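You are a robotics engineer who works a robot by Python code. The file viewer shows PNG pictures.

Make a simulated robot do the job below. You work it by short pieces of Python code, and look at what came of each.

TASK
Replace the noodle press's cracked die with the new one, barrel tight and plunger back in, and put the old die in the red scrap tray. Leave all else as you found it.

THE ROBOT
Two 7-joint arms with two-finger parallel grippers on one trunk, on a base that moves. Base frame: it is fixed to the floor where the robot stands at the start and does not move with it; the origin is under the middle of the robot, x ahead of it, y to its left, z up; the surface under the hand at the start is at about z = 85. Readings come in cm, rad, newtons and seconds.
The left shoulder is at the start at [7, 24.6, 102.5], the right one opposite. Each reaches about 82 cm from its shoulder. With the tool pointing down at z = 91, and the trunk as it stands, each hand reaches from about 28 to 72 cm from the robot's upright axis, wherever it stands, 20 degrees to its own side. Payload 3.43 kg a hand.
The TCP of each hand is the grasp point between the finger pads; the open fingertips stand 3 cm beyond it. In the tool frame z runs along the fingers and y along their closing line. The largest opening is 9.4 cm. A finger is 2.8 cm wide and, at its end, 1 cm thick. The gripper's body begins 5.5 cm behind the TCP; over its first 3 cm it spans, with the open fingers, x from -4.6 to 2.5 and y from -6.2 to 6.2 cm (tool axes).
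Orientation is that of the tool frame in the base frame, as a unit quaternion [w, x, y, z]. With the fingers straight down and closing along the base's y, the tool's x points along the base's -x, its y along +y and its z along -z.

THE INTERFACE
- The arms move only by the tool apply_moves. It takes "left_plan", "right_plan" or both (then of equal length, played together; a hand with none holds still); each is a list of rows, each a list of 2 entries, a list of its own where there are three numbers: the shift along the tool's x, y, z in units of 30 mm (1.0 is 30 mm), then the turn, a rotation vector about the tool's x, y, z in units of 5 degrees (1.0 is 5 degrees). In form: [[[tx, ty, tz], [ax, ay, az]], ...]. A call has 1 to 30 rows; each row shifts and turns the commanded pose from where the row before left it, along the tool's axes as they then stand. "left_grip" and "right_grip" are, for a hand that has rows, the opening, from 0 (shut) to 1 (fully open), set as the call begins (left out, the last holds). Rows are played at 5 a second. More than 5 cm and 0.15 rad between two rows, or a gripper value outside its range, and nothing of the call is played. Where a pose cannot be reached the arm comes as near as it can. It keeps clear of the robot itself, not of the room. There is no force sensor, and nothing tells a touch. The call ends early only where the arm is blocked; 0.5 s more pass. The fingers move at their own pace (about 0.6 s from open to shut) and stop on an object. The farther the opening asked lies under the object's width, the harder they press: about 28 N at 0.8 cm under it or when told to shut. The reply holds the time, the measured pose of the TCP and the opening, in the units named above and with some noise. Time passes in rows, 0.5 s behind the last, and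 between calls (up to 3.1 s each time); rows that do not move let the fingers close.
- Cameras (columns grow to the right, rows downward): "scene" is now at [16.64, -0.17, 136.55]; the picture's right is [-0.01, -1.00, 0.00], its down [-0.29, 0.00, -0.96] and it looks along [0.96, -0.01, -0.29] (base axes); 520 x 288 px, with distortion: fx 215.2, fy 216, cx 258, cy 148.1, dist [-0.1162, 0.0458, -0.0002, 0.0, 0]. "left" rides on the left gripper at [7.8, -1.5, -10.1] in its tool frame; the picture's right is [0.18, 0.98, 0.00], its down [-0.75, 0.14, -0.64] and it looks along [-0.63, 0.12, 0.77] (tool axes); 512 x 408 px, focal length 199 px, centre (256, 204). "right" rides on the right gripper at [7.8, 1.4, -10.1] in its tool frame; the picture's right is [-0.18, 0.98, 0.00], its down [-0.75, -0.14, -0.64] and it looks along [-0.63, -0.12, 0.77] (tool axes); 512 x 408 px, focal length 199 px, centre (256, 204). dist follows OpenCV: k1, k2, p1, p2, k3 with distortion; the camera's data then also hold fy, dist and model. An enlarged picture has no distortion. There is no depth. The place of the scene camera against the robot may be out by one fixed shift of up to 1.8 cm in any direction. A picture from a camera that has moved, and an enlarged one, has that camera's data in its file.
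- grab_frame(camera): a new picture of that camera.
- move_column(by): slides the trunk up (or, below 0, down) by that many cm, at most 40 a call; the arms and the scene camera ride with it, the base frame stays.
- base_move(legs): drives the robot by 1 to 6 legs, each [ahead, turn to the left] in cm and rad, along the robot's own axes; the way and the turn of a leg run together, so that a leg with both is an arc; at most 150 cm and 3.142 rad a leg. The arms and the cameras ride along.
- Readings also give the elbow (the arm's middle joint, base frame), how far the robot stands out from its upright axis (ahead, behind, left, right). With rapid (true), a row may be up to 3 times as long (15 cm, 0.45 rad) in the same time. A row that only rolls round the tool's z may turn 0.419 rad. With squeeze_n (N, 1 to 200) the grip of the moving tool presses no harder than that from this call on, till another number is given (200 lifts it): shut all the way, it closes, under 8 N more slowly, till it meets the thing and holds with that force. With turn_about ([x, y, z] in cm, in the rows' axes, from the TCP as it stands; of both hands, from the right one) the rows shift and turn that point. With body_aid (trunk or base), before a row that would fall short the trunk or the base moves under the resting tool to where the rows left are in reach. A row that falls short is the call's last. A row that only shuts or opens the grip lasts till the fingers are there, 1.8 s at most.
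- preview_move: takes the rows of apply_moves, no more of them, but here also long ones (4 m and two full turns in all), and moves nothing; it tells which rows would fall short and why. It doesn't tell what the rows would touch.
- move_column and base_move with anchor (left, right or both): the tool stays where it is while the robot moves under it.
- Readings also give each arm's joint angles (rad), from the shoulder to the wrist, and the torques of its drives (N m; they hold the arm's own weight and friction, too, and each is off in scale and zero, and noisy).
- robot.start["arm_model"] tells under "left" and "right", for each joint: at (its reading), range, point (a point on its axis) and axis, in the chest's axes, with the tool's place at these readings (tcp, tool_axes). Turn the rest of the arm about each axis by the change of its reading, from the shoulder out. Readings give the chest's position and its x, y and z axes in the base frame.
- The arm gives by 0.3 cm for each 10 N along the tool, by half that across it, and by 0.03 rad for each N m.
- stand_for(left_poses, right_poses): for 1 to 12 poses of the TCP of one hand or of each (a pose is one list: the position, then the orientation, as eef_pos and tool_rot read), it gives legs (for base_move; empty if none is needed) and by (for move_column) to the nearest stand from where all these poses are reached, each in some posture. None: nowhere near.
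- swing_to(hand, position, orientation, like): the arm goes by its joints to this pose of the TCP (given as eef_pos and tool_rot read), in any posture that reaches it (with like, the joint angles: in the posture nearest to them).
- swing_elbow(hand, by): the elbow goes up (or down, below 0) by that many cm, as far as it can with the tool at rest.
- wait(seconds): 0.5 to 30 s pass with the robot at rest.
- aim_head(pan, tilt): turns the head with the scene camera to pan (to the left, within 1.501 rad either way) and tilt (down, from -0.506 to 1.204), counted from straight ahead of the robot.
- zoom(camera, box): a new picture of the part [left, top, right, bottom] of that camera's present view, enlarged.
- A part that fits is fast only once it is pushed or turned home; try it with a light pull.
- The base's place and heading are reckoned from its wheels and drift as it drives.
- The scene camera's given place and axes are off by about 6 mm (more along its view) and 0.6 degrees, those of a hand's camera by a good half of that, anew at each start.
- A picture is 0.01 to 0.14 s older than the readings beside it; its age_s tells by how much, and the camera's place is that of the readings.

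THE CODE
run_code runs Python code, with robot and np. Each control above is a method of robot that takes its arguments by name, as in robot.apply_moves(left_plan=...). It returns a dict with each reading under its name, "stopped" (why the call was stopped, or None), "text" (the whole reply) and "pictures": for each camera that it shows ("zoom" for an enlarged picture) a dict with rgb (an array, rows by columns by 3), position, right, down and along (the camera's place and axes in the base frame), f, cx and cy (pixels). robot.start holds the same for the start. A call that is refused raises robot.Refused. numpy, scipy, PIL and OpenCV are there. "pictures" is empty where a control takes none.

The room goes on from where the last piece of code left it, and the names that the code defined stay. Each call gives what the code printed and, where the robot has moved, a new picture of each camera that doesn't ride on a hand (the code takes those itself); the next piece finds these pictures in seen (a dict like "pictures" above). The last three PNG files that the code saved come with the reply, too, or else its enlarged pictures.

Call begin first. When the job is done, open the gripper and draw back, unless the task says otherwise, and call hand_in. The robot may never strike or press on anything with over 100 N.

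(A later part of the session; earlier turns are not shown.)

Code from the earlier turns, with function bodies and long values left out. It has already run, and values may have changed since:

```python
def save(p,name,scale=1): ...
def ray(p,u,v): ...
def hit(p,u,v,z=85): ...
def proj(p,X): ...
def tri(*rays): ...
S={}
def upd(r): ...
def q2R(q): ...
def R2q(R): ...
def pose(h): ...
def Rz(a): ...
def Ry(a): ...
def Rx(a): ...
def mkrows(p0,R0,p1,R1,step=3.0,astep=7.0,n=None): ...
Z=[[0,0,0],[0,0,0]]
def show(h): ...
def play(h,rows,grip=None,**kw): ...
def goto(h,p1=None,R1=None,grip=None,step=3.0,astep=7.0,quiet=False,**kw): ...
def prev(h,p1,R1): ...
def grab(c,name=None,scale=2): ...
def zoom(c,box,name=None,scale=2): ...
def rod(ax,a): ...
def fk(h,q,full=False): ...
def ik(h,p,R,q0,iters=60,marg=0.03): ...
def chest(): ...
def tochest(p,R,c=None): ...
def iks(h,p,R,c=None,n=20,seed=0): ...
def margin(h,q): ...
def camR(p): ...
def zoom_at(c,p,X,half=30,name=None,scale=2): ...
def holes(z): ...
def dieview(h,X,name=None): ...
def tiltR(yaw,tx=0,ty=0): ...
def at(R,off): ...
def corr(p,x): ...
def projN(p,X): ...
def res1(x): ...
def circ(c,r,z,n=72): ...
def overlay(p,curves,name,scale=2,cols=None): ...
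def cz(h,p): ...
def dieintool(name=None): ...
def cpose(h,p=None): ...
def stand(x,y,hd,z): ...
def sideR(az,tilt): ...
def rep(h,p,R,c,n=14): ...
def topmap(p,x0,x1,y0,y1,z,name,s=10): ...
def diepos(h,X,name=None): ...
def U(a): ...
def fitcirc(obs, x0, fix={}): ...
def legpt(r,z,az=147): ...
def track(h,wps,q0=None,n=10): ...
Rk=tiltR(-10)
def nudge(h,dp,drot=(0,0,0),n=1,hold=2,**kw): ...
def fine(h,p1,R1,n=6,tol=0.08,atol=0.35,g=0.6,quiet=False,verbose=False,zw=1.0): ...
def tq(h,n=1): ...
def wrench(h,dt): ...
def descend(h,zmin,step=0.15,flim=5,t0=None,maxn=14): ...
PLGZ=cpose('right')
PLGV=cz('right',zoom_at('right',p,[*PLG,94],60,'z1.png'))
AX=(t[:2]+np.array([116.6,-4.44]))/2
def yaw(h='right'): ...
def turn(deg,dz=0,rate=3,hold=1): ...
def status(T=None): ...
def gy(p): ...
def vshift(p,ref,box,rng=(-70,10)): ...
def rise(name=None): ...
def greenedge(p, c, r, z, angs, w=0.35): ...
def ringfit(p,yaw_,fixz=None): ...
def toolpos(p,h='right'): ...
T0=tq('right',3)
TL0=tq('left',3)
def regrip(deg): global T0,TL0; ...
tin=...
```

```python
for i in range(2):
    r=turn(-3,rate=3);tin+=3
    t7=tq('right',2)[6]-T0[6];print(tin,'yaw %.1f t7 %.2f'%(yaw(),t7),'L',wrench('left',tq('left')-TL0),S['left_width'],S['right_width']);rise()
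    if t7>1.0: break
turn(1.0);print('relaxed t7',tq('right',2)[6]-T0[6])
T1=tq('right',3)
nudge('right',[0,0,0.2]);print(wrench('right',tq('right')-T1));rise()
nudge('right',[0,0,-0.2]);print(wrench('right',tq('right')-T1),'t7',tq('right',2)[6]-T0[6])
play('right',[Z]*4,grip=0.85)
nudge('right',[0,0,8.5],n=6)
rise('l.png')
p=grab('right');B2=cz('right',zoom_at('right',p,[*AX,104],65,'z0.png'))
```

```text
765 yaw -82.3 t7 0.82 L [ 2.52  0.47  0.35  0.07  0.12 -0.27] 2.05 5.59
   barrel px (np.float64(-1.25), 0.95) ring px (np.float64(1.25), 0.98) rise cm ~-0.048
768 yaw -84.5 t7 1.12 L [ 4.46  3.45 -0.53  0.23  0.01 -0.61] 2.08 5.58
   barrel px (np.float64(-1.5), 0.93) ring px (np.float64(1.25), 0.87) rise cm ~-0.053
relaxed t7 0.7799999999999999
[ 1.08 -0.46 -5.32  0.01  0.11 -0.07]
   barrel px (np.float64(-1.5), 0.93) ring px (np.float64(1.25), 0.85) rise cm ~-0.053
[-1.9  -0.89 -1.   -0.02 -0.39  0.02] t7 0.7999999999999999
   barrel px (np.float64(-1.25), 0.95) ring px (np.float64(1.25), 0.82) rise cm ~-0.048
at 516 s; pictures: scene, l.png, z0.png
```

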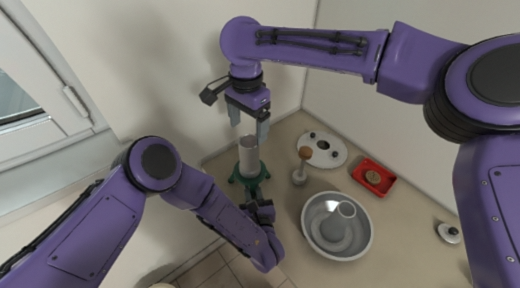

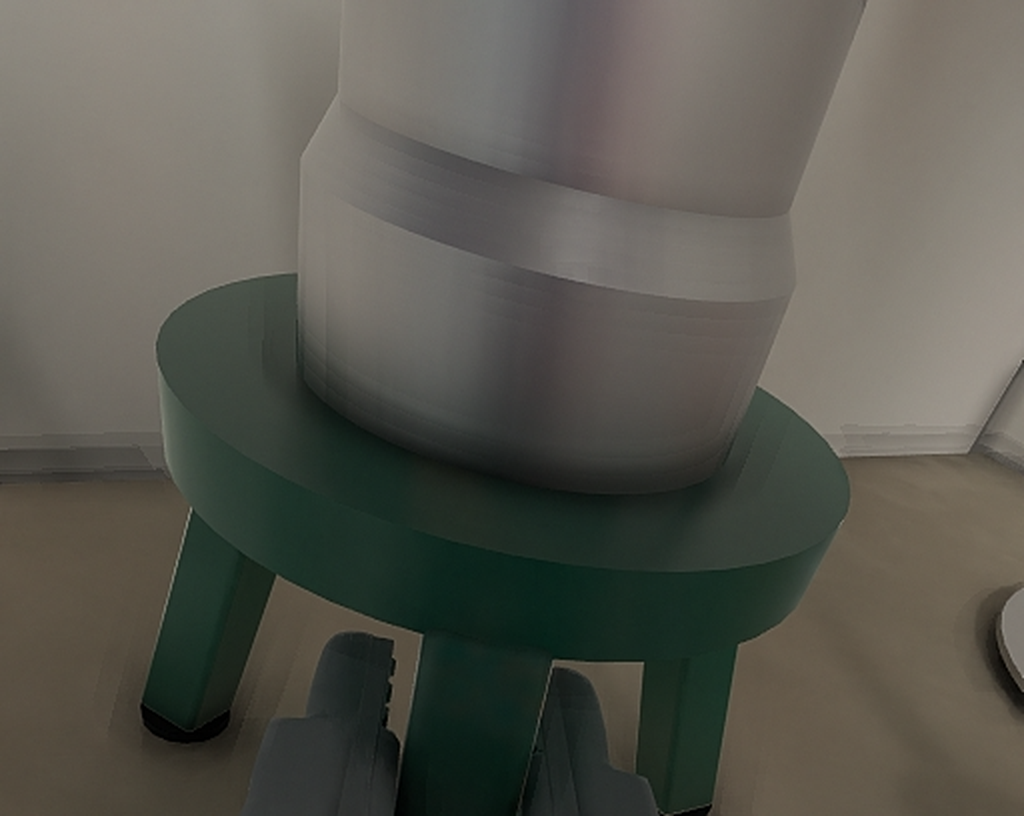

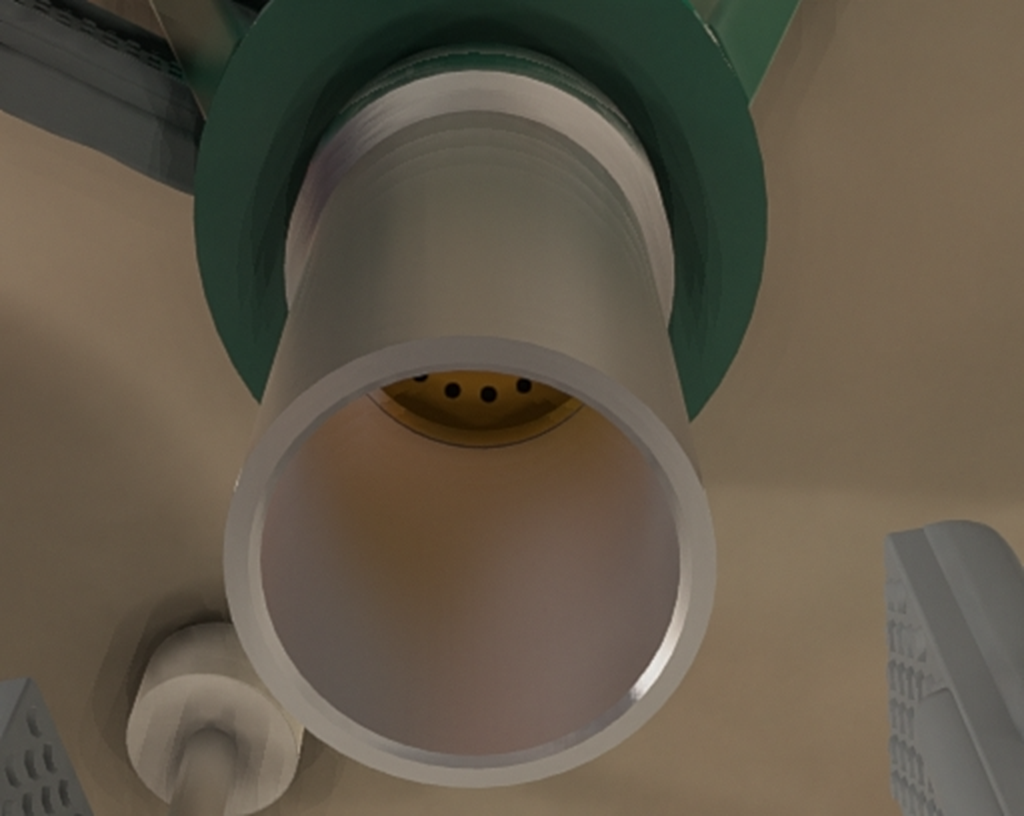

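```python
fitcirc([(B2,[(224,562),(716,565),(471,336),(470,787)])],[*AX,108.2,2.75],fix={3:2.75})
goto('right',[*AX,114],Rk);upd(robot.wait(seconds=0.5))
p=grab('right');B3=cz('right',zoom_at('right',p,[*AX,104],65,'z0.png'))
PLG=PLGZ[0][:2].copy();print(PLGZ[0])
goto('right',[*PLG,113],Rk,grip=0.72)
goto('right',[*PLG,106.5],Rk,step=2)
p=grab('right');PLGV2=cz('right',zoom_at('right',p,[*PLG,94],60,'z1.png'))
fitcirc([(PLGV,[(274,655),(665,655),(470,474)])],[*PLG,100.3,2.05],fix={3:2.05})
```

```text
[116.56  -4.44 108.24   2.75] rms px 0.27
right p [116.68  -4.43 113.97] z [ 0. -0. -1.] y [0.17 0.98 0.  ] w 8.0 q [ 1.94  0.16  1.39  1.25 -0.56 -1.92  1.1 ] elb [83.83, -11.67, 131.58]
   err [ 0.08 -0.03 -0.03] ang [-0.01 -0.11  0.02]
[107.01 -18.69  99.75]
right p [107.02 -18.6  112.96] z [ 0. -0. -1.] y [0.17 0.98 0.  ] w 6.76 q [ 1.9   0.6   1.41  1.45 -0.65 -1.99  0.91] elb [73.36, -18.36, 129.56]
   err [ 0.01  0.09 -0.04] ang [-0.01 -0.11  0.02]
right p [106.85 -18.79 106.58] z [-0.01  0.   -1.  ] y [0.17 0.98 0.  ] w 6.76 q [ 1.81  0.62  1.37  1.49 -0.78 -1.86  0.86] elb [73.42, -19.18, 126.88]
   err [-0.16 -0.1   0.08] ang [0.15 0.45 0.02]
[107.05 -18.52 100.75   2.05] rms px 0.31
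at 522 s; pictures: scene, z0.png, z1.png
```

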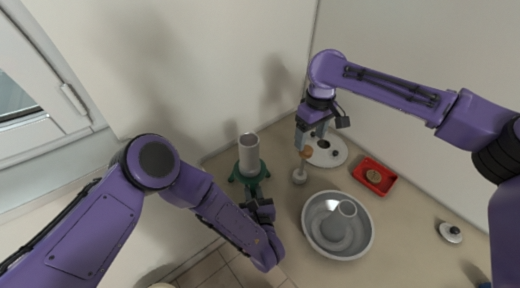

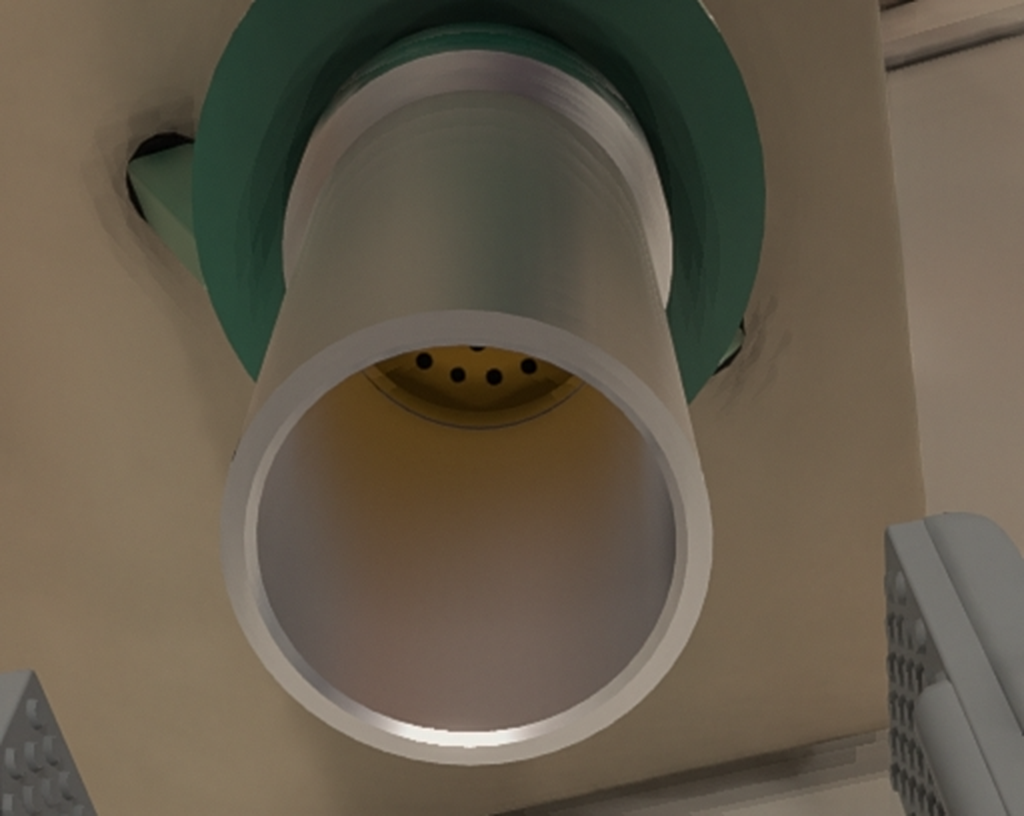

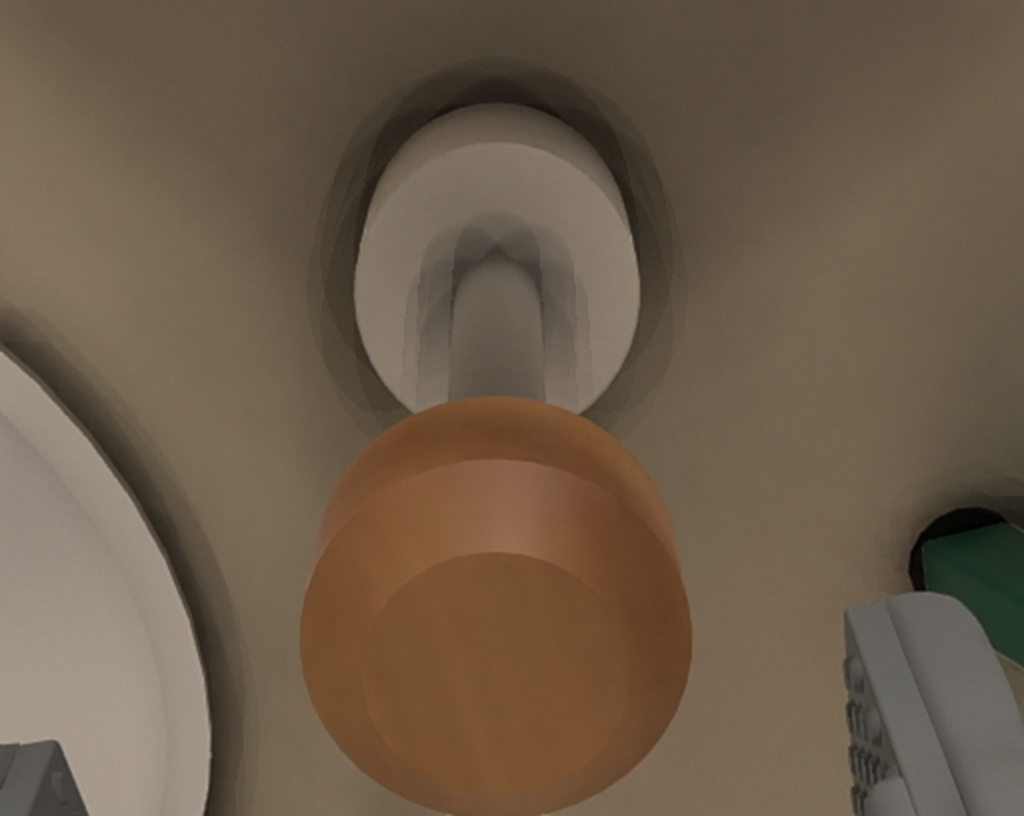

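```python
t=fitcirc([(B3,[(221,537),(712,538),(466,310),(468,765)])],[*AX,108.2,2.75],fix={3:2.75});RIM3=t
fitcirc([(PLGV2,[(300,636),(692,636),(497,459)])],[*PLG,100.3,2.05],fix={3:2.05})
PG=np.array([107.04,-18.57])
goto('right',[*PG,101.5],Rk,step=1.5,quiet=True)
fine('right',[*PG,99.8],Rk,g=0.5,tol=0.12,n=3)
zoom('right',[176,110,336,238],'z1.png')
```

```text
[116.39  -4.4  108.13   2.75] rms px 0.32
[106.94 -18.45 100.79   2.05] rms px 0.25
right at [107.05 -18.6   99.83] err [ 0.01 -0.03  0.03] ang [ 0.08 -0.31 -0.03] w 6.76 tq [23.42 -1.21  9.67 -2.76 -0.06  0.13 -0.56] it 2
at 525 s; pictures: scene, z1.png
```

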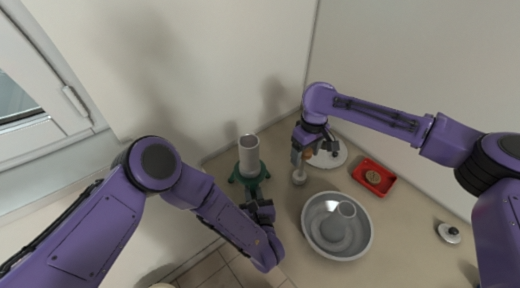

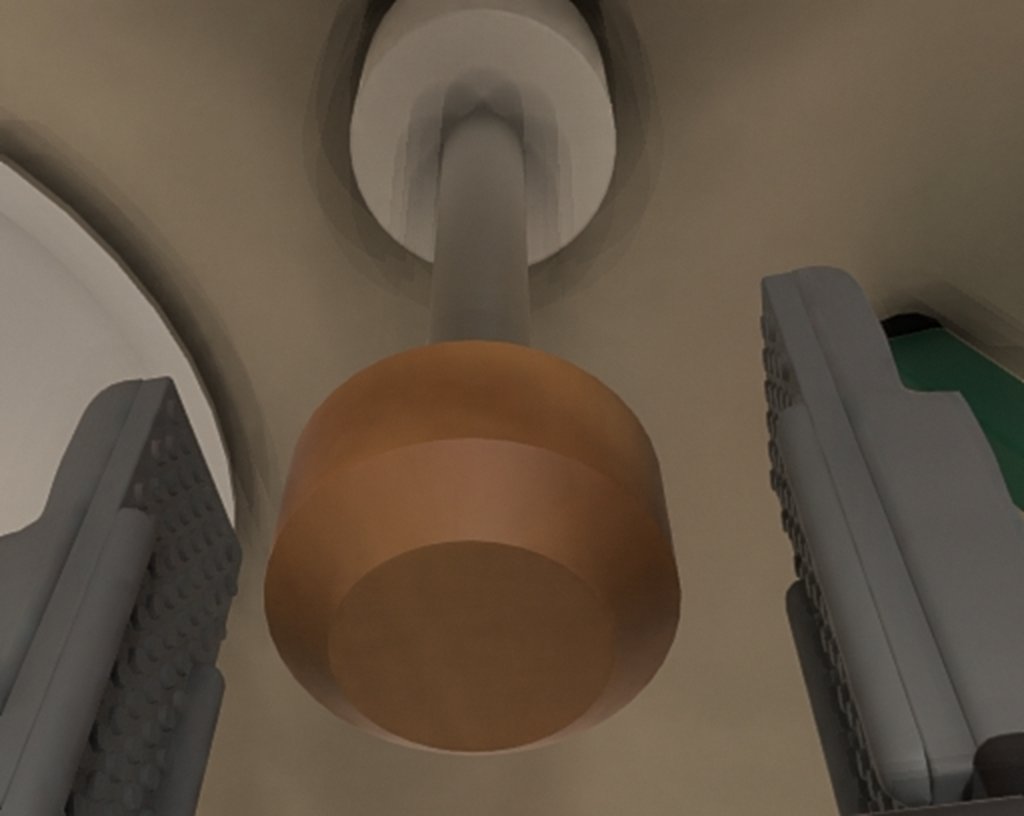

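```python
play('right',[Z]*8,grip=0.0,squeeze_n=6)
play('right',[Z]*3,grip=0.0,squeeze_n=22);print(S['right_width'])
nudge('right',[0,0,2],n=4)
goto('right',[*PG,125.5],Rk,step=2.5)
AX2=np.array([116.48,-4.45])
goto('right',[*AX2,125.5],Rk,step=1.5)
fine('right',[*AX2,124.0],Rk,g=0.5,tol=0.12,n=3)
K2=cz('right',zoom('right',[196,60,316,155],'z1.png'))
robot.aim_head(pan=0.0,tilt=0.7)
ps=grab('scene');ZS2=zoom_at('scene',ps,[*AX,111],45,'zs.png')
```

```text
4.15
right p [106.96 -18.71 125.56] z [ 0. -0. -1.] y [ 0.18  0.98 -0.  ] w 4.15 q [ 2.12  0.48  1.4   1.22 -0.32 -2.29  1.  ] elb [74.7, -15.81, 135.22]
   err [-0.08 -0.14  0.06] ang [-0.12 -0.1  -0.1 ]
right p [116.43  -4.32 125.59] z [ 0.    0.01 -1.  ] y [0.17 0.99 0.01] w 4.15 q [ 2.13  0.07  1.4   1.01 -0.24 -2.2   1.13] elb [83.71, -8.39, 136.73]
   err [-0.05  0.13  0.09] ang [ 0.46 -0.04  0.36]
right at [116.43  -4.47 124.04] err [-0.05 -0.02  0.04] ang [ 0.02  0.26 -0.08] w 4.15 tq [25.25  2.93  7.43 -5.41  0.    0.02 -0.55] it 3
at 541 s; pictures: scene, z1.png, zs.png
```

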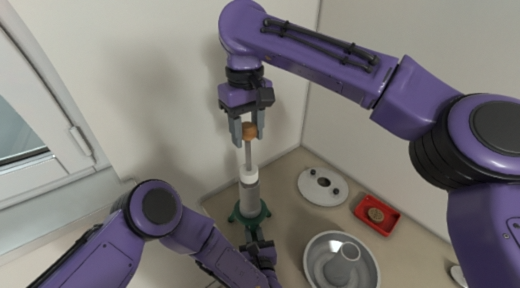

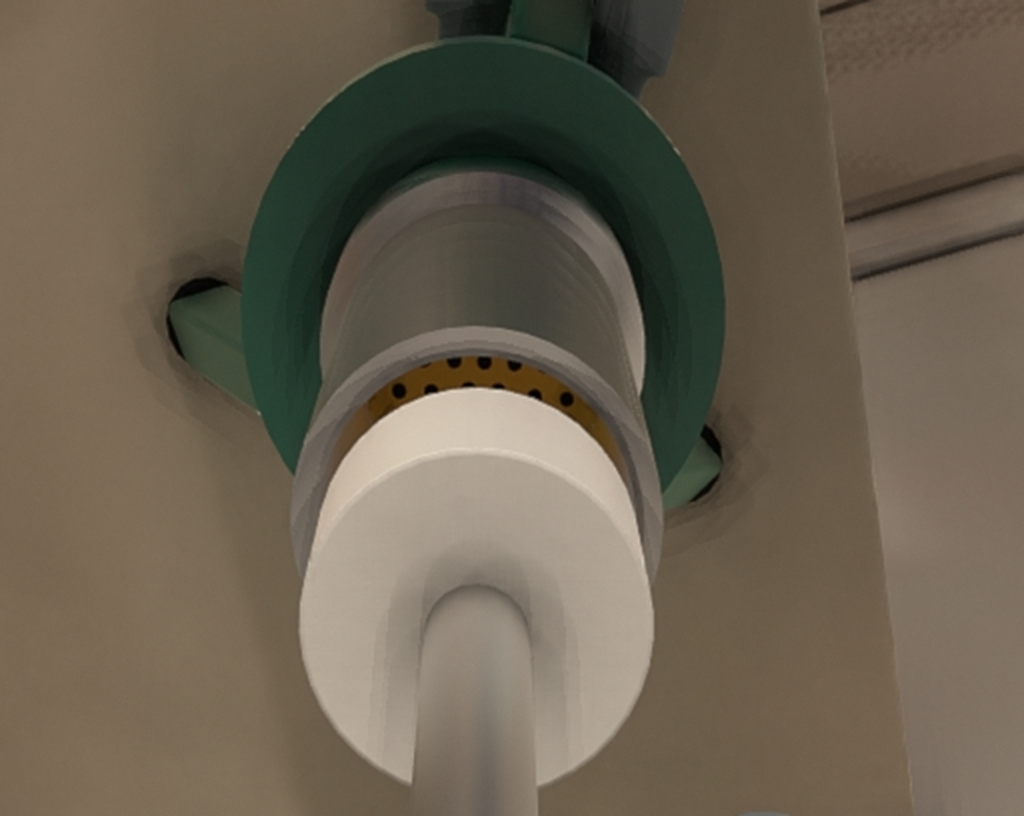

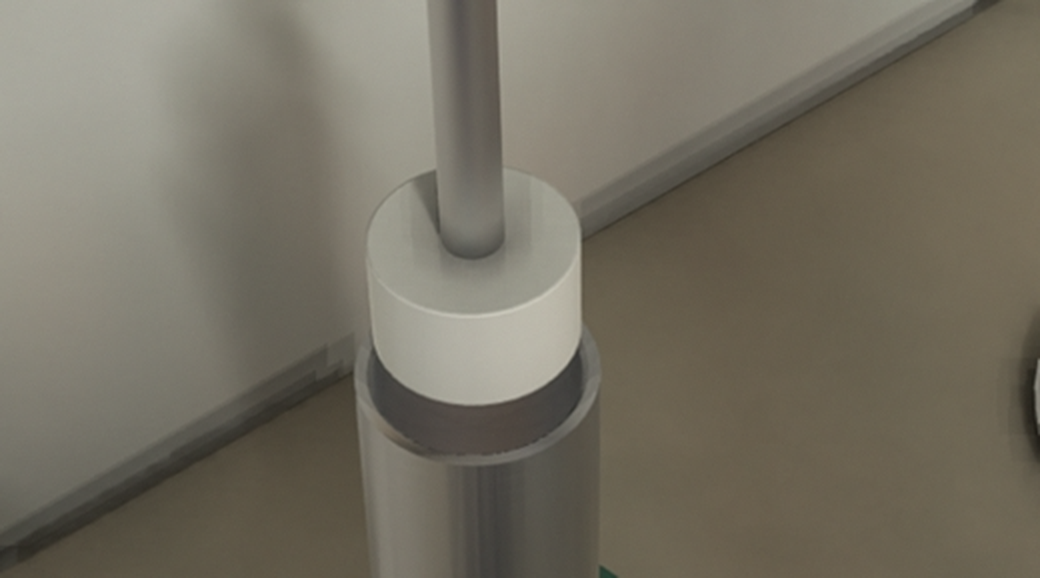

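```python
a=fitcirc([(K2,[(300,620),(654,628),(477,449),(405,781),(548,785),(351,506),(601,506)])],[*AX2,112.3,2.3],fix={3:2.3})
b=fitcirc([(K2,[(291,522),(663,530),(478,325),(350,380),(606,380)])],[*AX2,108.2,2.75],fix={3:2.75})
b2=fitcirc([(K2,[(291,522),(663,530),(478,325)])],[*AX2,108.2,2.75],fix={3:2.75,2:108.15})
a2=fitcirc([(K2,[(300,620),(654,628),(477,449),(405,781),(548,785)])],[*AX2,112.3,2.3],fix={2:cpose('right')[0][2]-11.76})
print(b-a,b2-a2)
```

```text
[116.47  -4.45 112.23   2.3 ] rms px 0.92
[116.31  -4.42 108.52   2.75] rms px 0.62
[116.36  -4.46 108.15   2.75] rms px 0.93
[116.45  -4.44 112.24   2.31] rms px 0.53
[-0.16  0.03 -3.7   0.45] [-0.09 -0.02 -4.09  0.44]
at 541 s; pictures: none, as the robot has not moved
```

```python
nudge('right',[-0.08,0,-0.7],n=2);T0=tq('right',3)
p,w=descend('right',121.9,0.2,4,t0=T0)
zoom('right',[196,60,316,155],'z1.png')
ps=grab('scene');zoom_at('scene',ps,[*AX,111],45,'zs.png')
```

```text
[116.47  -4.46 123.1 ] F [-0.09 -0.22 -0.15] M [ 0.01  0.01 -0.02]
[116.45  -4.52 122.8 ] F [-0.03 -0.2  -1.25] M [-0.06 -0.16 -0.01]
[116.39  -4.51 122.65] F [ 0.82 -0.64 -1.32] M [0.08 0.08 0.05]
[116.34  -4.49 122.44] F [ 0.4  -0.55 -0.34] M [ 0.14  0.04 -0.02]
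[116.26  -4.47 122.28] F [ 0.46 -0.26 -1.34] M [ 0.03 -0.19  0.02]
[116.31  -4.39 122.13] F [-0.84 -0.59 -0.85] M [ 0.09 -0.09 -0.  ]
[116.31  -4.5  121.81] F [-2.57 -0.29 -1.44] M [ 0.02 -0.38 -0.04]
at 546 s; pictures: scene, z1.png, zs.png
```

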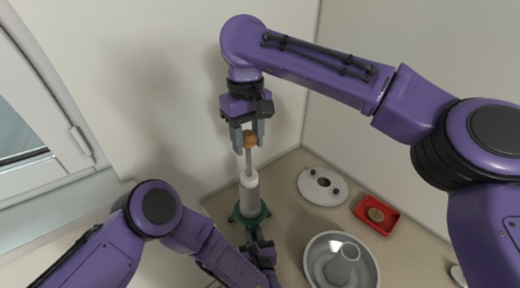

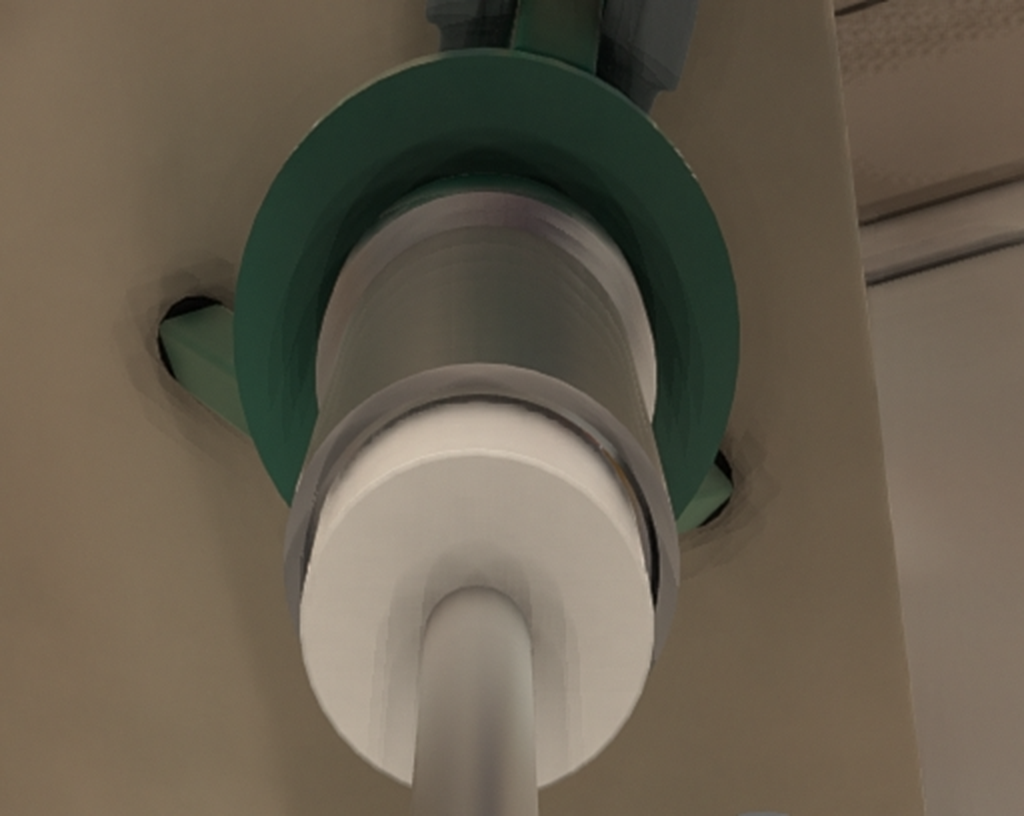

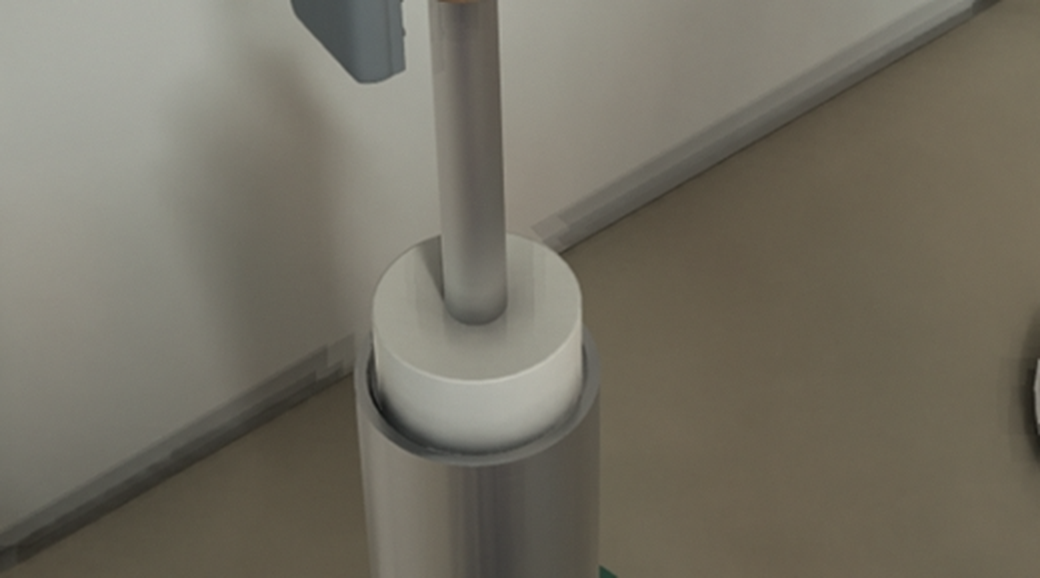

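```python
nudge('right',[0.03,0.04,-1],n=2)
for i in range(5):
    t_=tq('right');nudge('right',[0,0,-1.55],n=3,hold=1);w=wrench('right',tq('right')-t_);p=cpose('right')[0];print(p,w[:3])
    if w[2]>6 or p[2]<113.6: break
p,w=descend('right',111.8,0.15,4)
zoom('right',[176,110,336,238],'z1.png')
```

```text
[116.38  -4.41 119.22] [-0.42 -0.15 -0.68]
[116.46  -4.48 117.75] [-0.43 -0.45 -0.53]
[116.4   -4.41 116.2 ] [ 0.46 -0.53 -0.93]
[116.34  -4.29 114.7 ] [-1.9  -0.85 -0.72]
[116.49  -4.58 113.14] [2.46 0.22 0.71]
[116.53  -4.35 113.02] F [-2.02  0.   -0.6 ] M [ 0.02 -0.36  0.03]
[116.41  -4.47 112.84] F [-1.89 -0.2  -0.55] M [-0.04 -0.34  0.02]
[116.34  -4.36 112.56] F [-1.26 -1.03 -2.06] M [ 0.07 -0.39  0.01]
[116.44  -4.44 112.45] F [-0.77  0.26 -1.6 ] M [-0.1  -0.3  -0.02]
[116.42  -4.48 112.4 ] F [-0.65  0.11 -0.06] M [-0.02 -0.07 -0.02]
[116.42  -4.39 112.34] F [-2.95 -0.6   4.22] M [ 0.03 -0.35  0.01]
at 556 s; pictures: scene, z1.png
```

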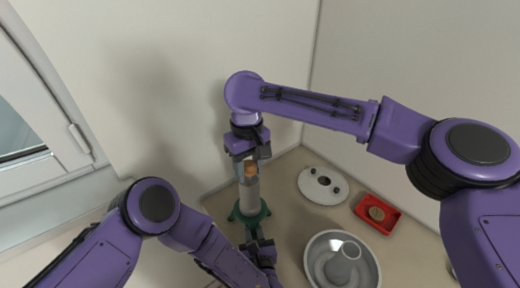

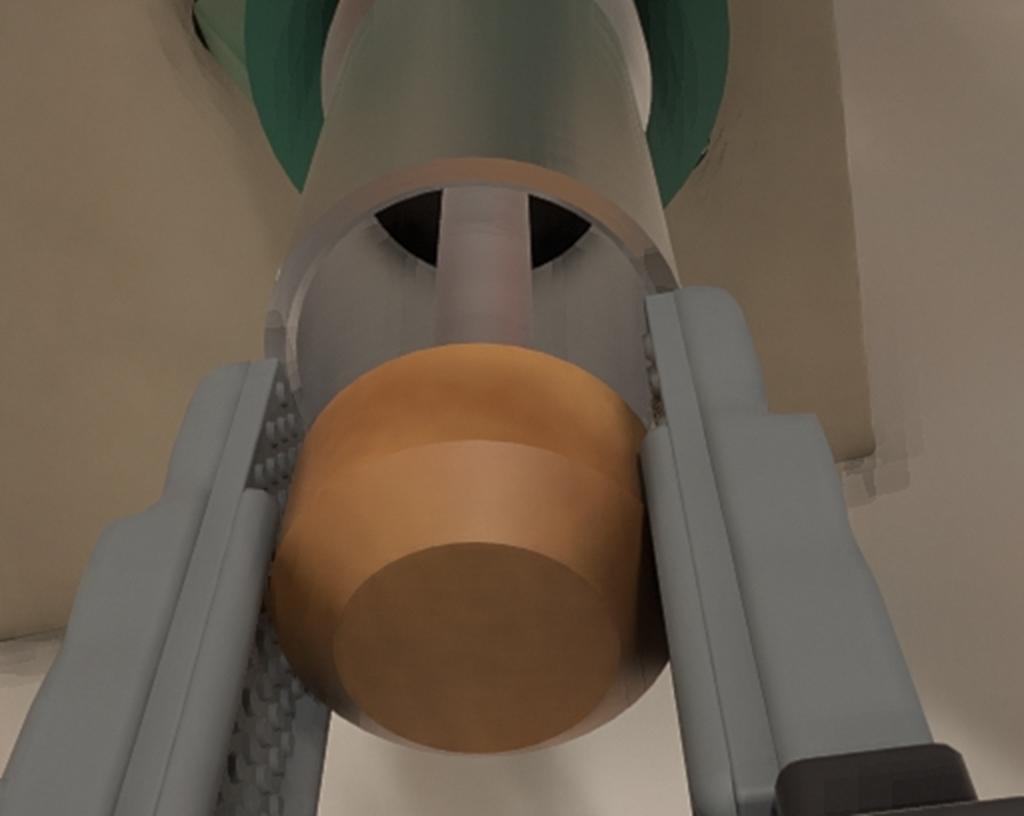

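```python
nudge('right',[0,0,0.08],hold=1)
play('right',[Z]*4,grip=0.8)
nudge('right',[0,0,9],n=6)
goto('right',[103,-14,122],tiltR(-20),grip=1.0)
play('left',[Z]*4,grip=0.45)
rise()
print(robot.preview_move(left_plan=[[[0,0,-1/3],[0,0,0]]]*7)['text'])
play('left',[[[0,0,-1/3],[0,0,0]]]*7);show('left')
grab('left','l.png')
robot.aim_head(pan=-0.1,tilt=0.85);grab('scene','s.png')
```

```text
right p [102.92 -14.07 121.88] z [ 0.01 -0.   -1.  ] y [0.34 0.94 0.  ] w 9.41 q [ 2.2   0.65  1.33  1.6  -0.36 -2.1   1.22] elb [69.96, -16.67, 134.82]
   err [-0.08 -0.07 -0.12] ang [-0.1  -0.56  0.19]
   barrel px (np.float64(-1.5), 0.93) ring px (np.float64(-0.75), 0.9) rise cm ~-0.014
every row is in reach
left p [106.39   2.09  92.31] z [ 0.83 -0.54 -0.15] y [-0.55 -0.84  0.  ] w 4.25 q [ 1.58 -0.25  0.74  1.86 -1.57 -2.66  0.58] elb [113.28, 18.53, 119.7]
at 566 s; pictures: scene, l.png, s.png
```

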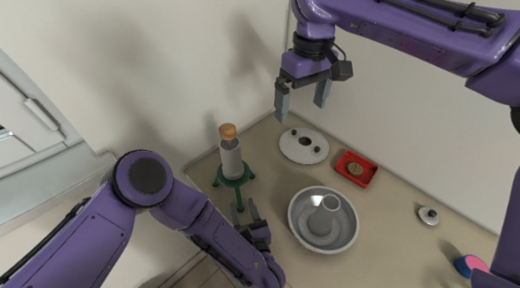

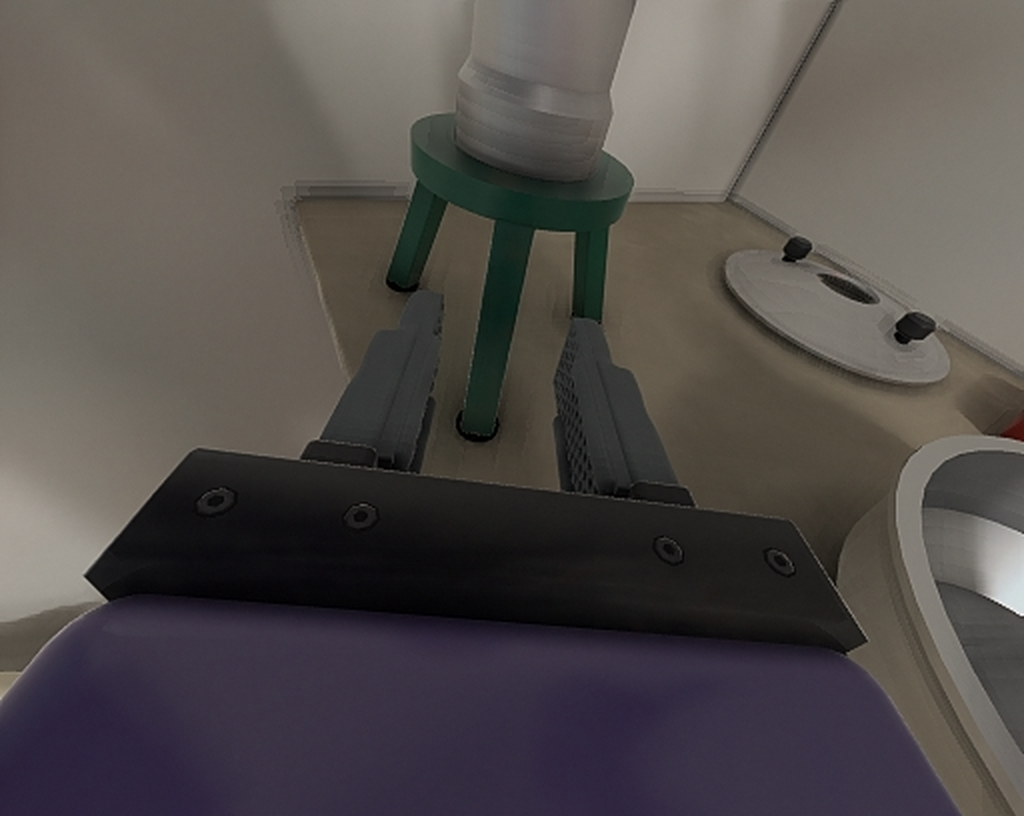

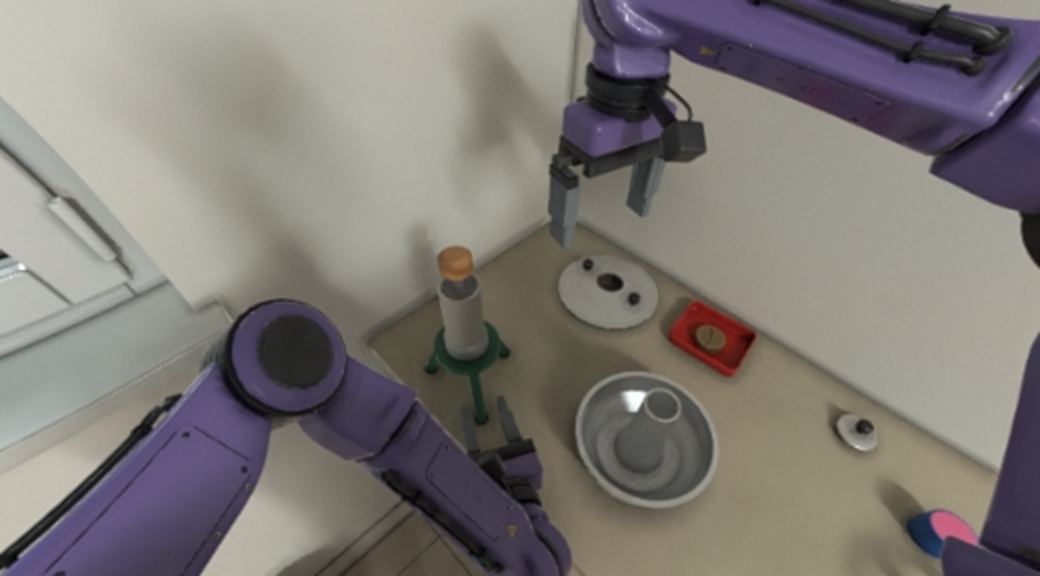

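```python
goto('left',[108,5,97],sideR(-33,20),step=2)
r=upd(robot.base_move(legs=[[-25,0]]));print(S['robot x, y, heading'])
play('left',[Z]*3,grip=1.0)
robot.aim_head(pan=-0.35,tilt=0.75)
ps=grab('scene','s.png')
zoom_at('scene',ps,[116.5,-4.4,100],70,'z0.png');zoom_at('scene',ps,[88.5,-37,86],40,'z1.png')
print(S['left_width'],S['right_width'])
```

```text
left p [107.89   5.16  96.77] z [ 0.79 -0.51 -0.33] y [-0.55 -0.84 -0.  ] w 4.25 q [ 1.76 -0.05  0.87  2.15 -1.61 -2.45  0.36] elb [117.6, 21.82, 124.73]
   err [-0.11  0.16 -0.23] ang [-0.14 -0.52 -0.03]
[59.29, 48.0, -0.757]
9.4 9.41
at 571 s; pictures: scene, s.png, z0.png, z1.png
```

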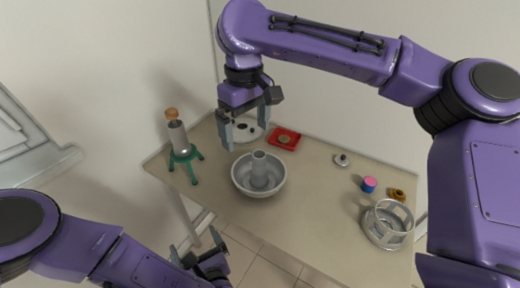

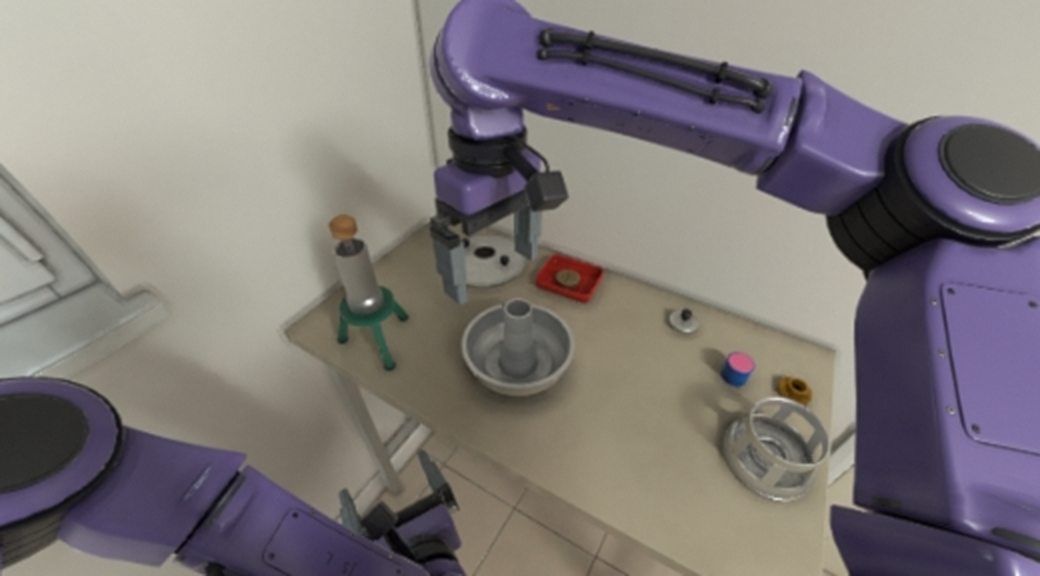

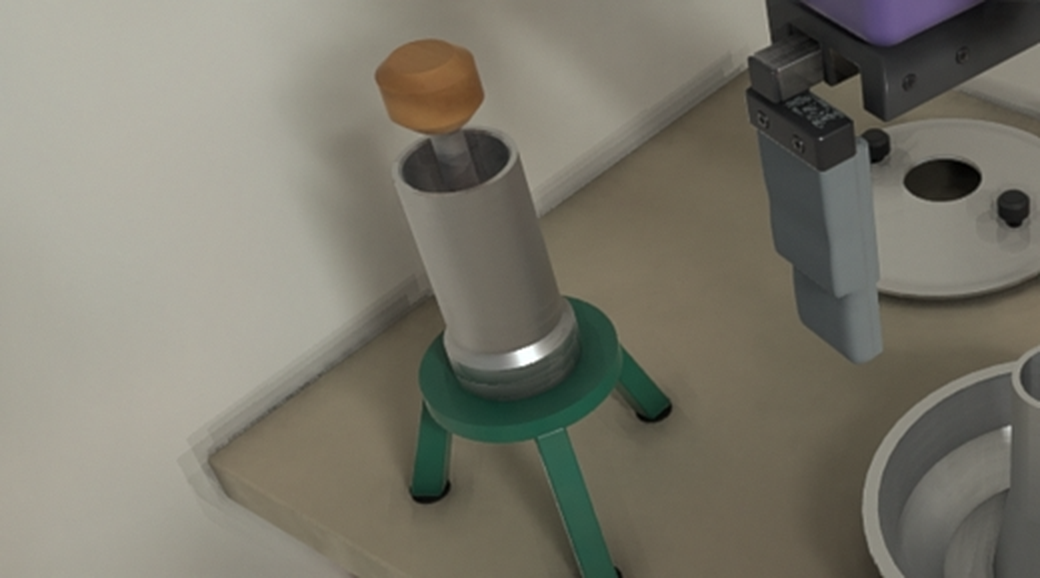

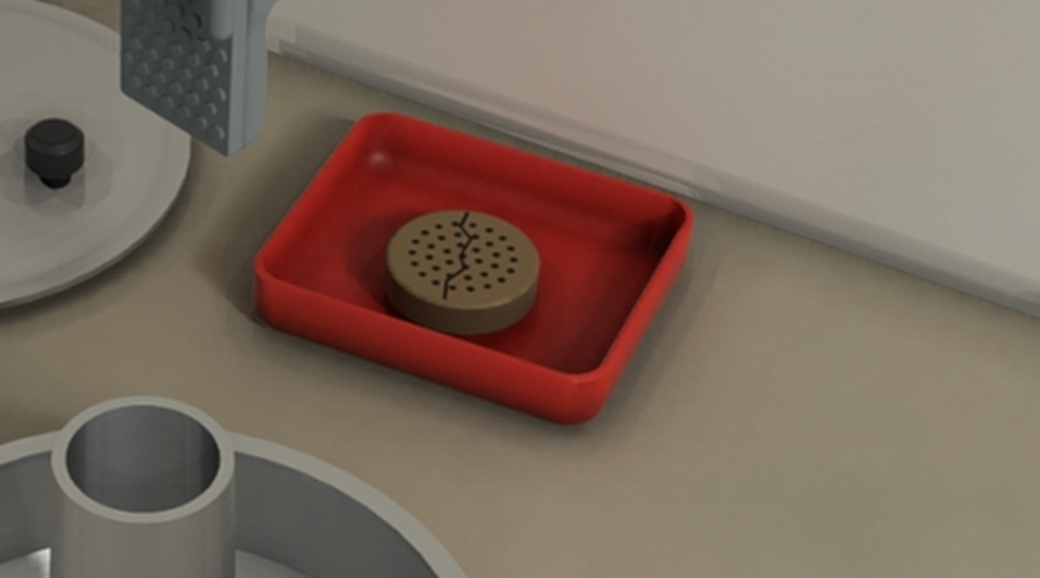

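Request:
hand_in()

```text
Handed in.
```

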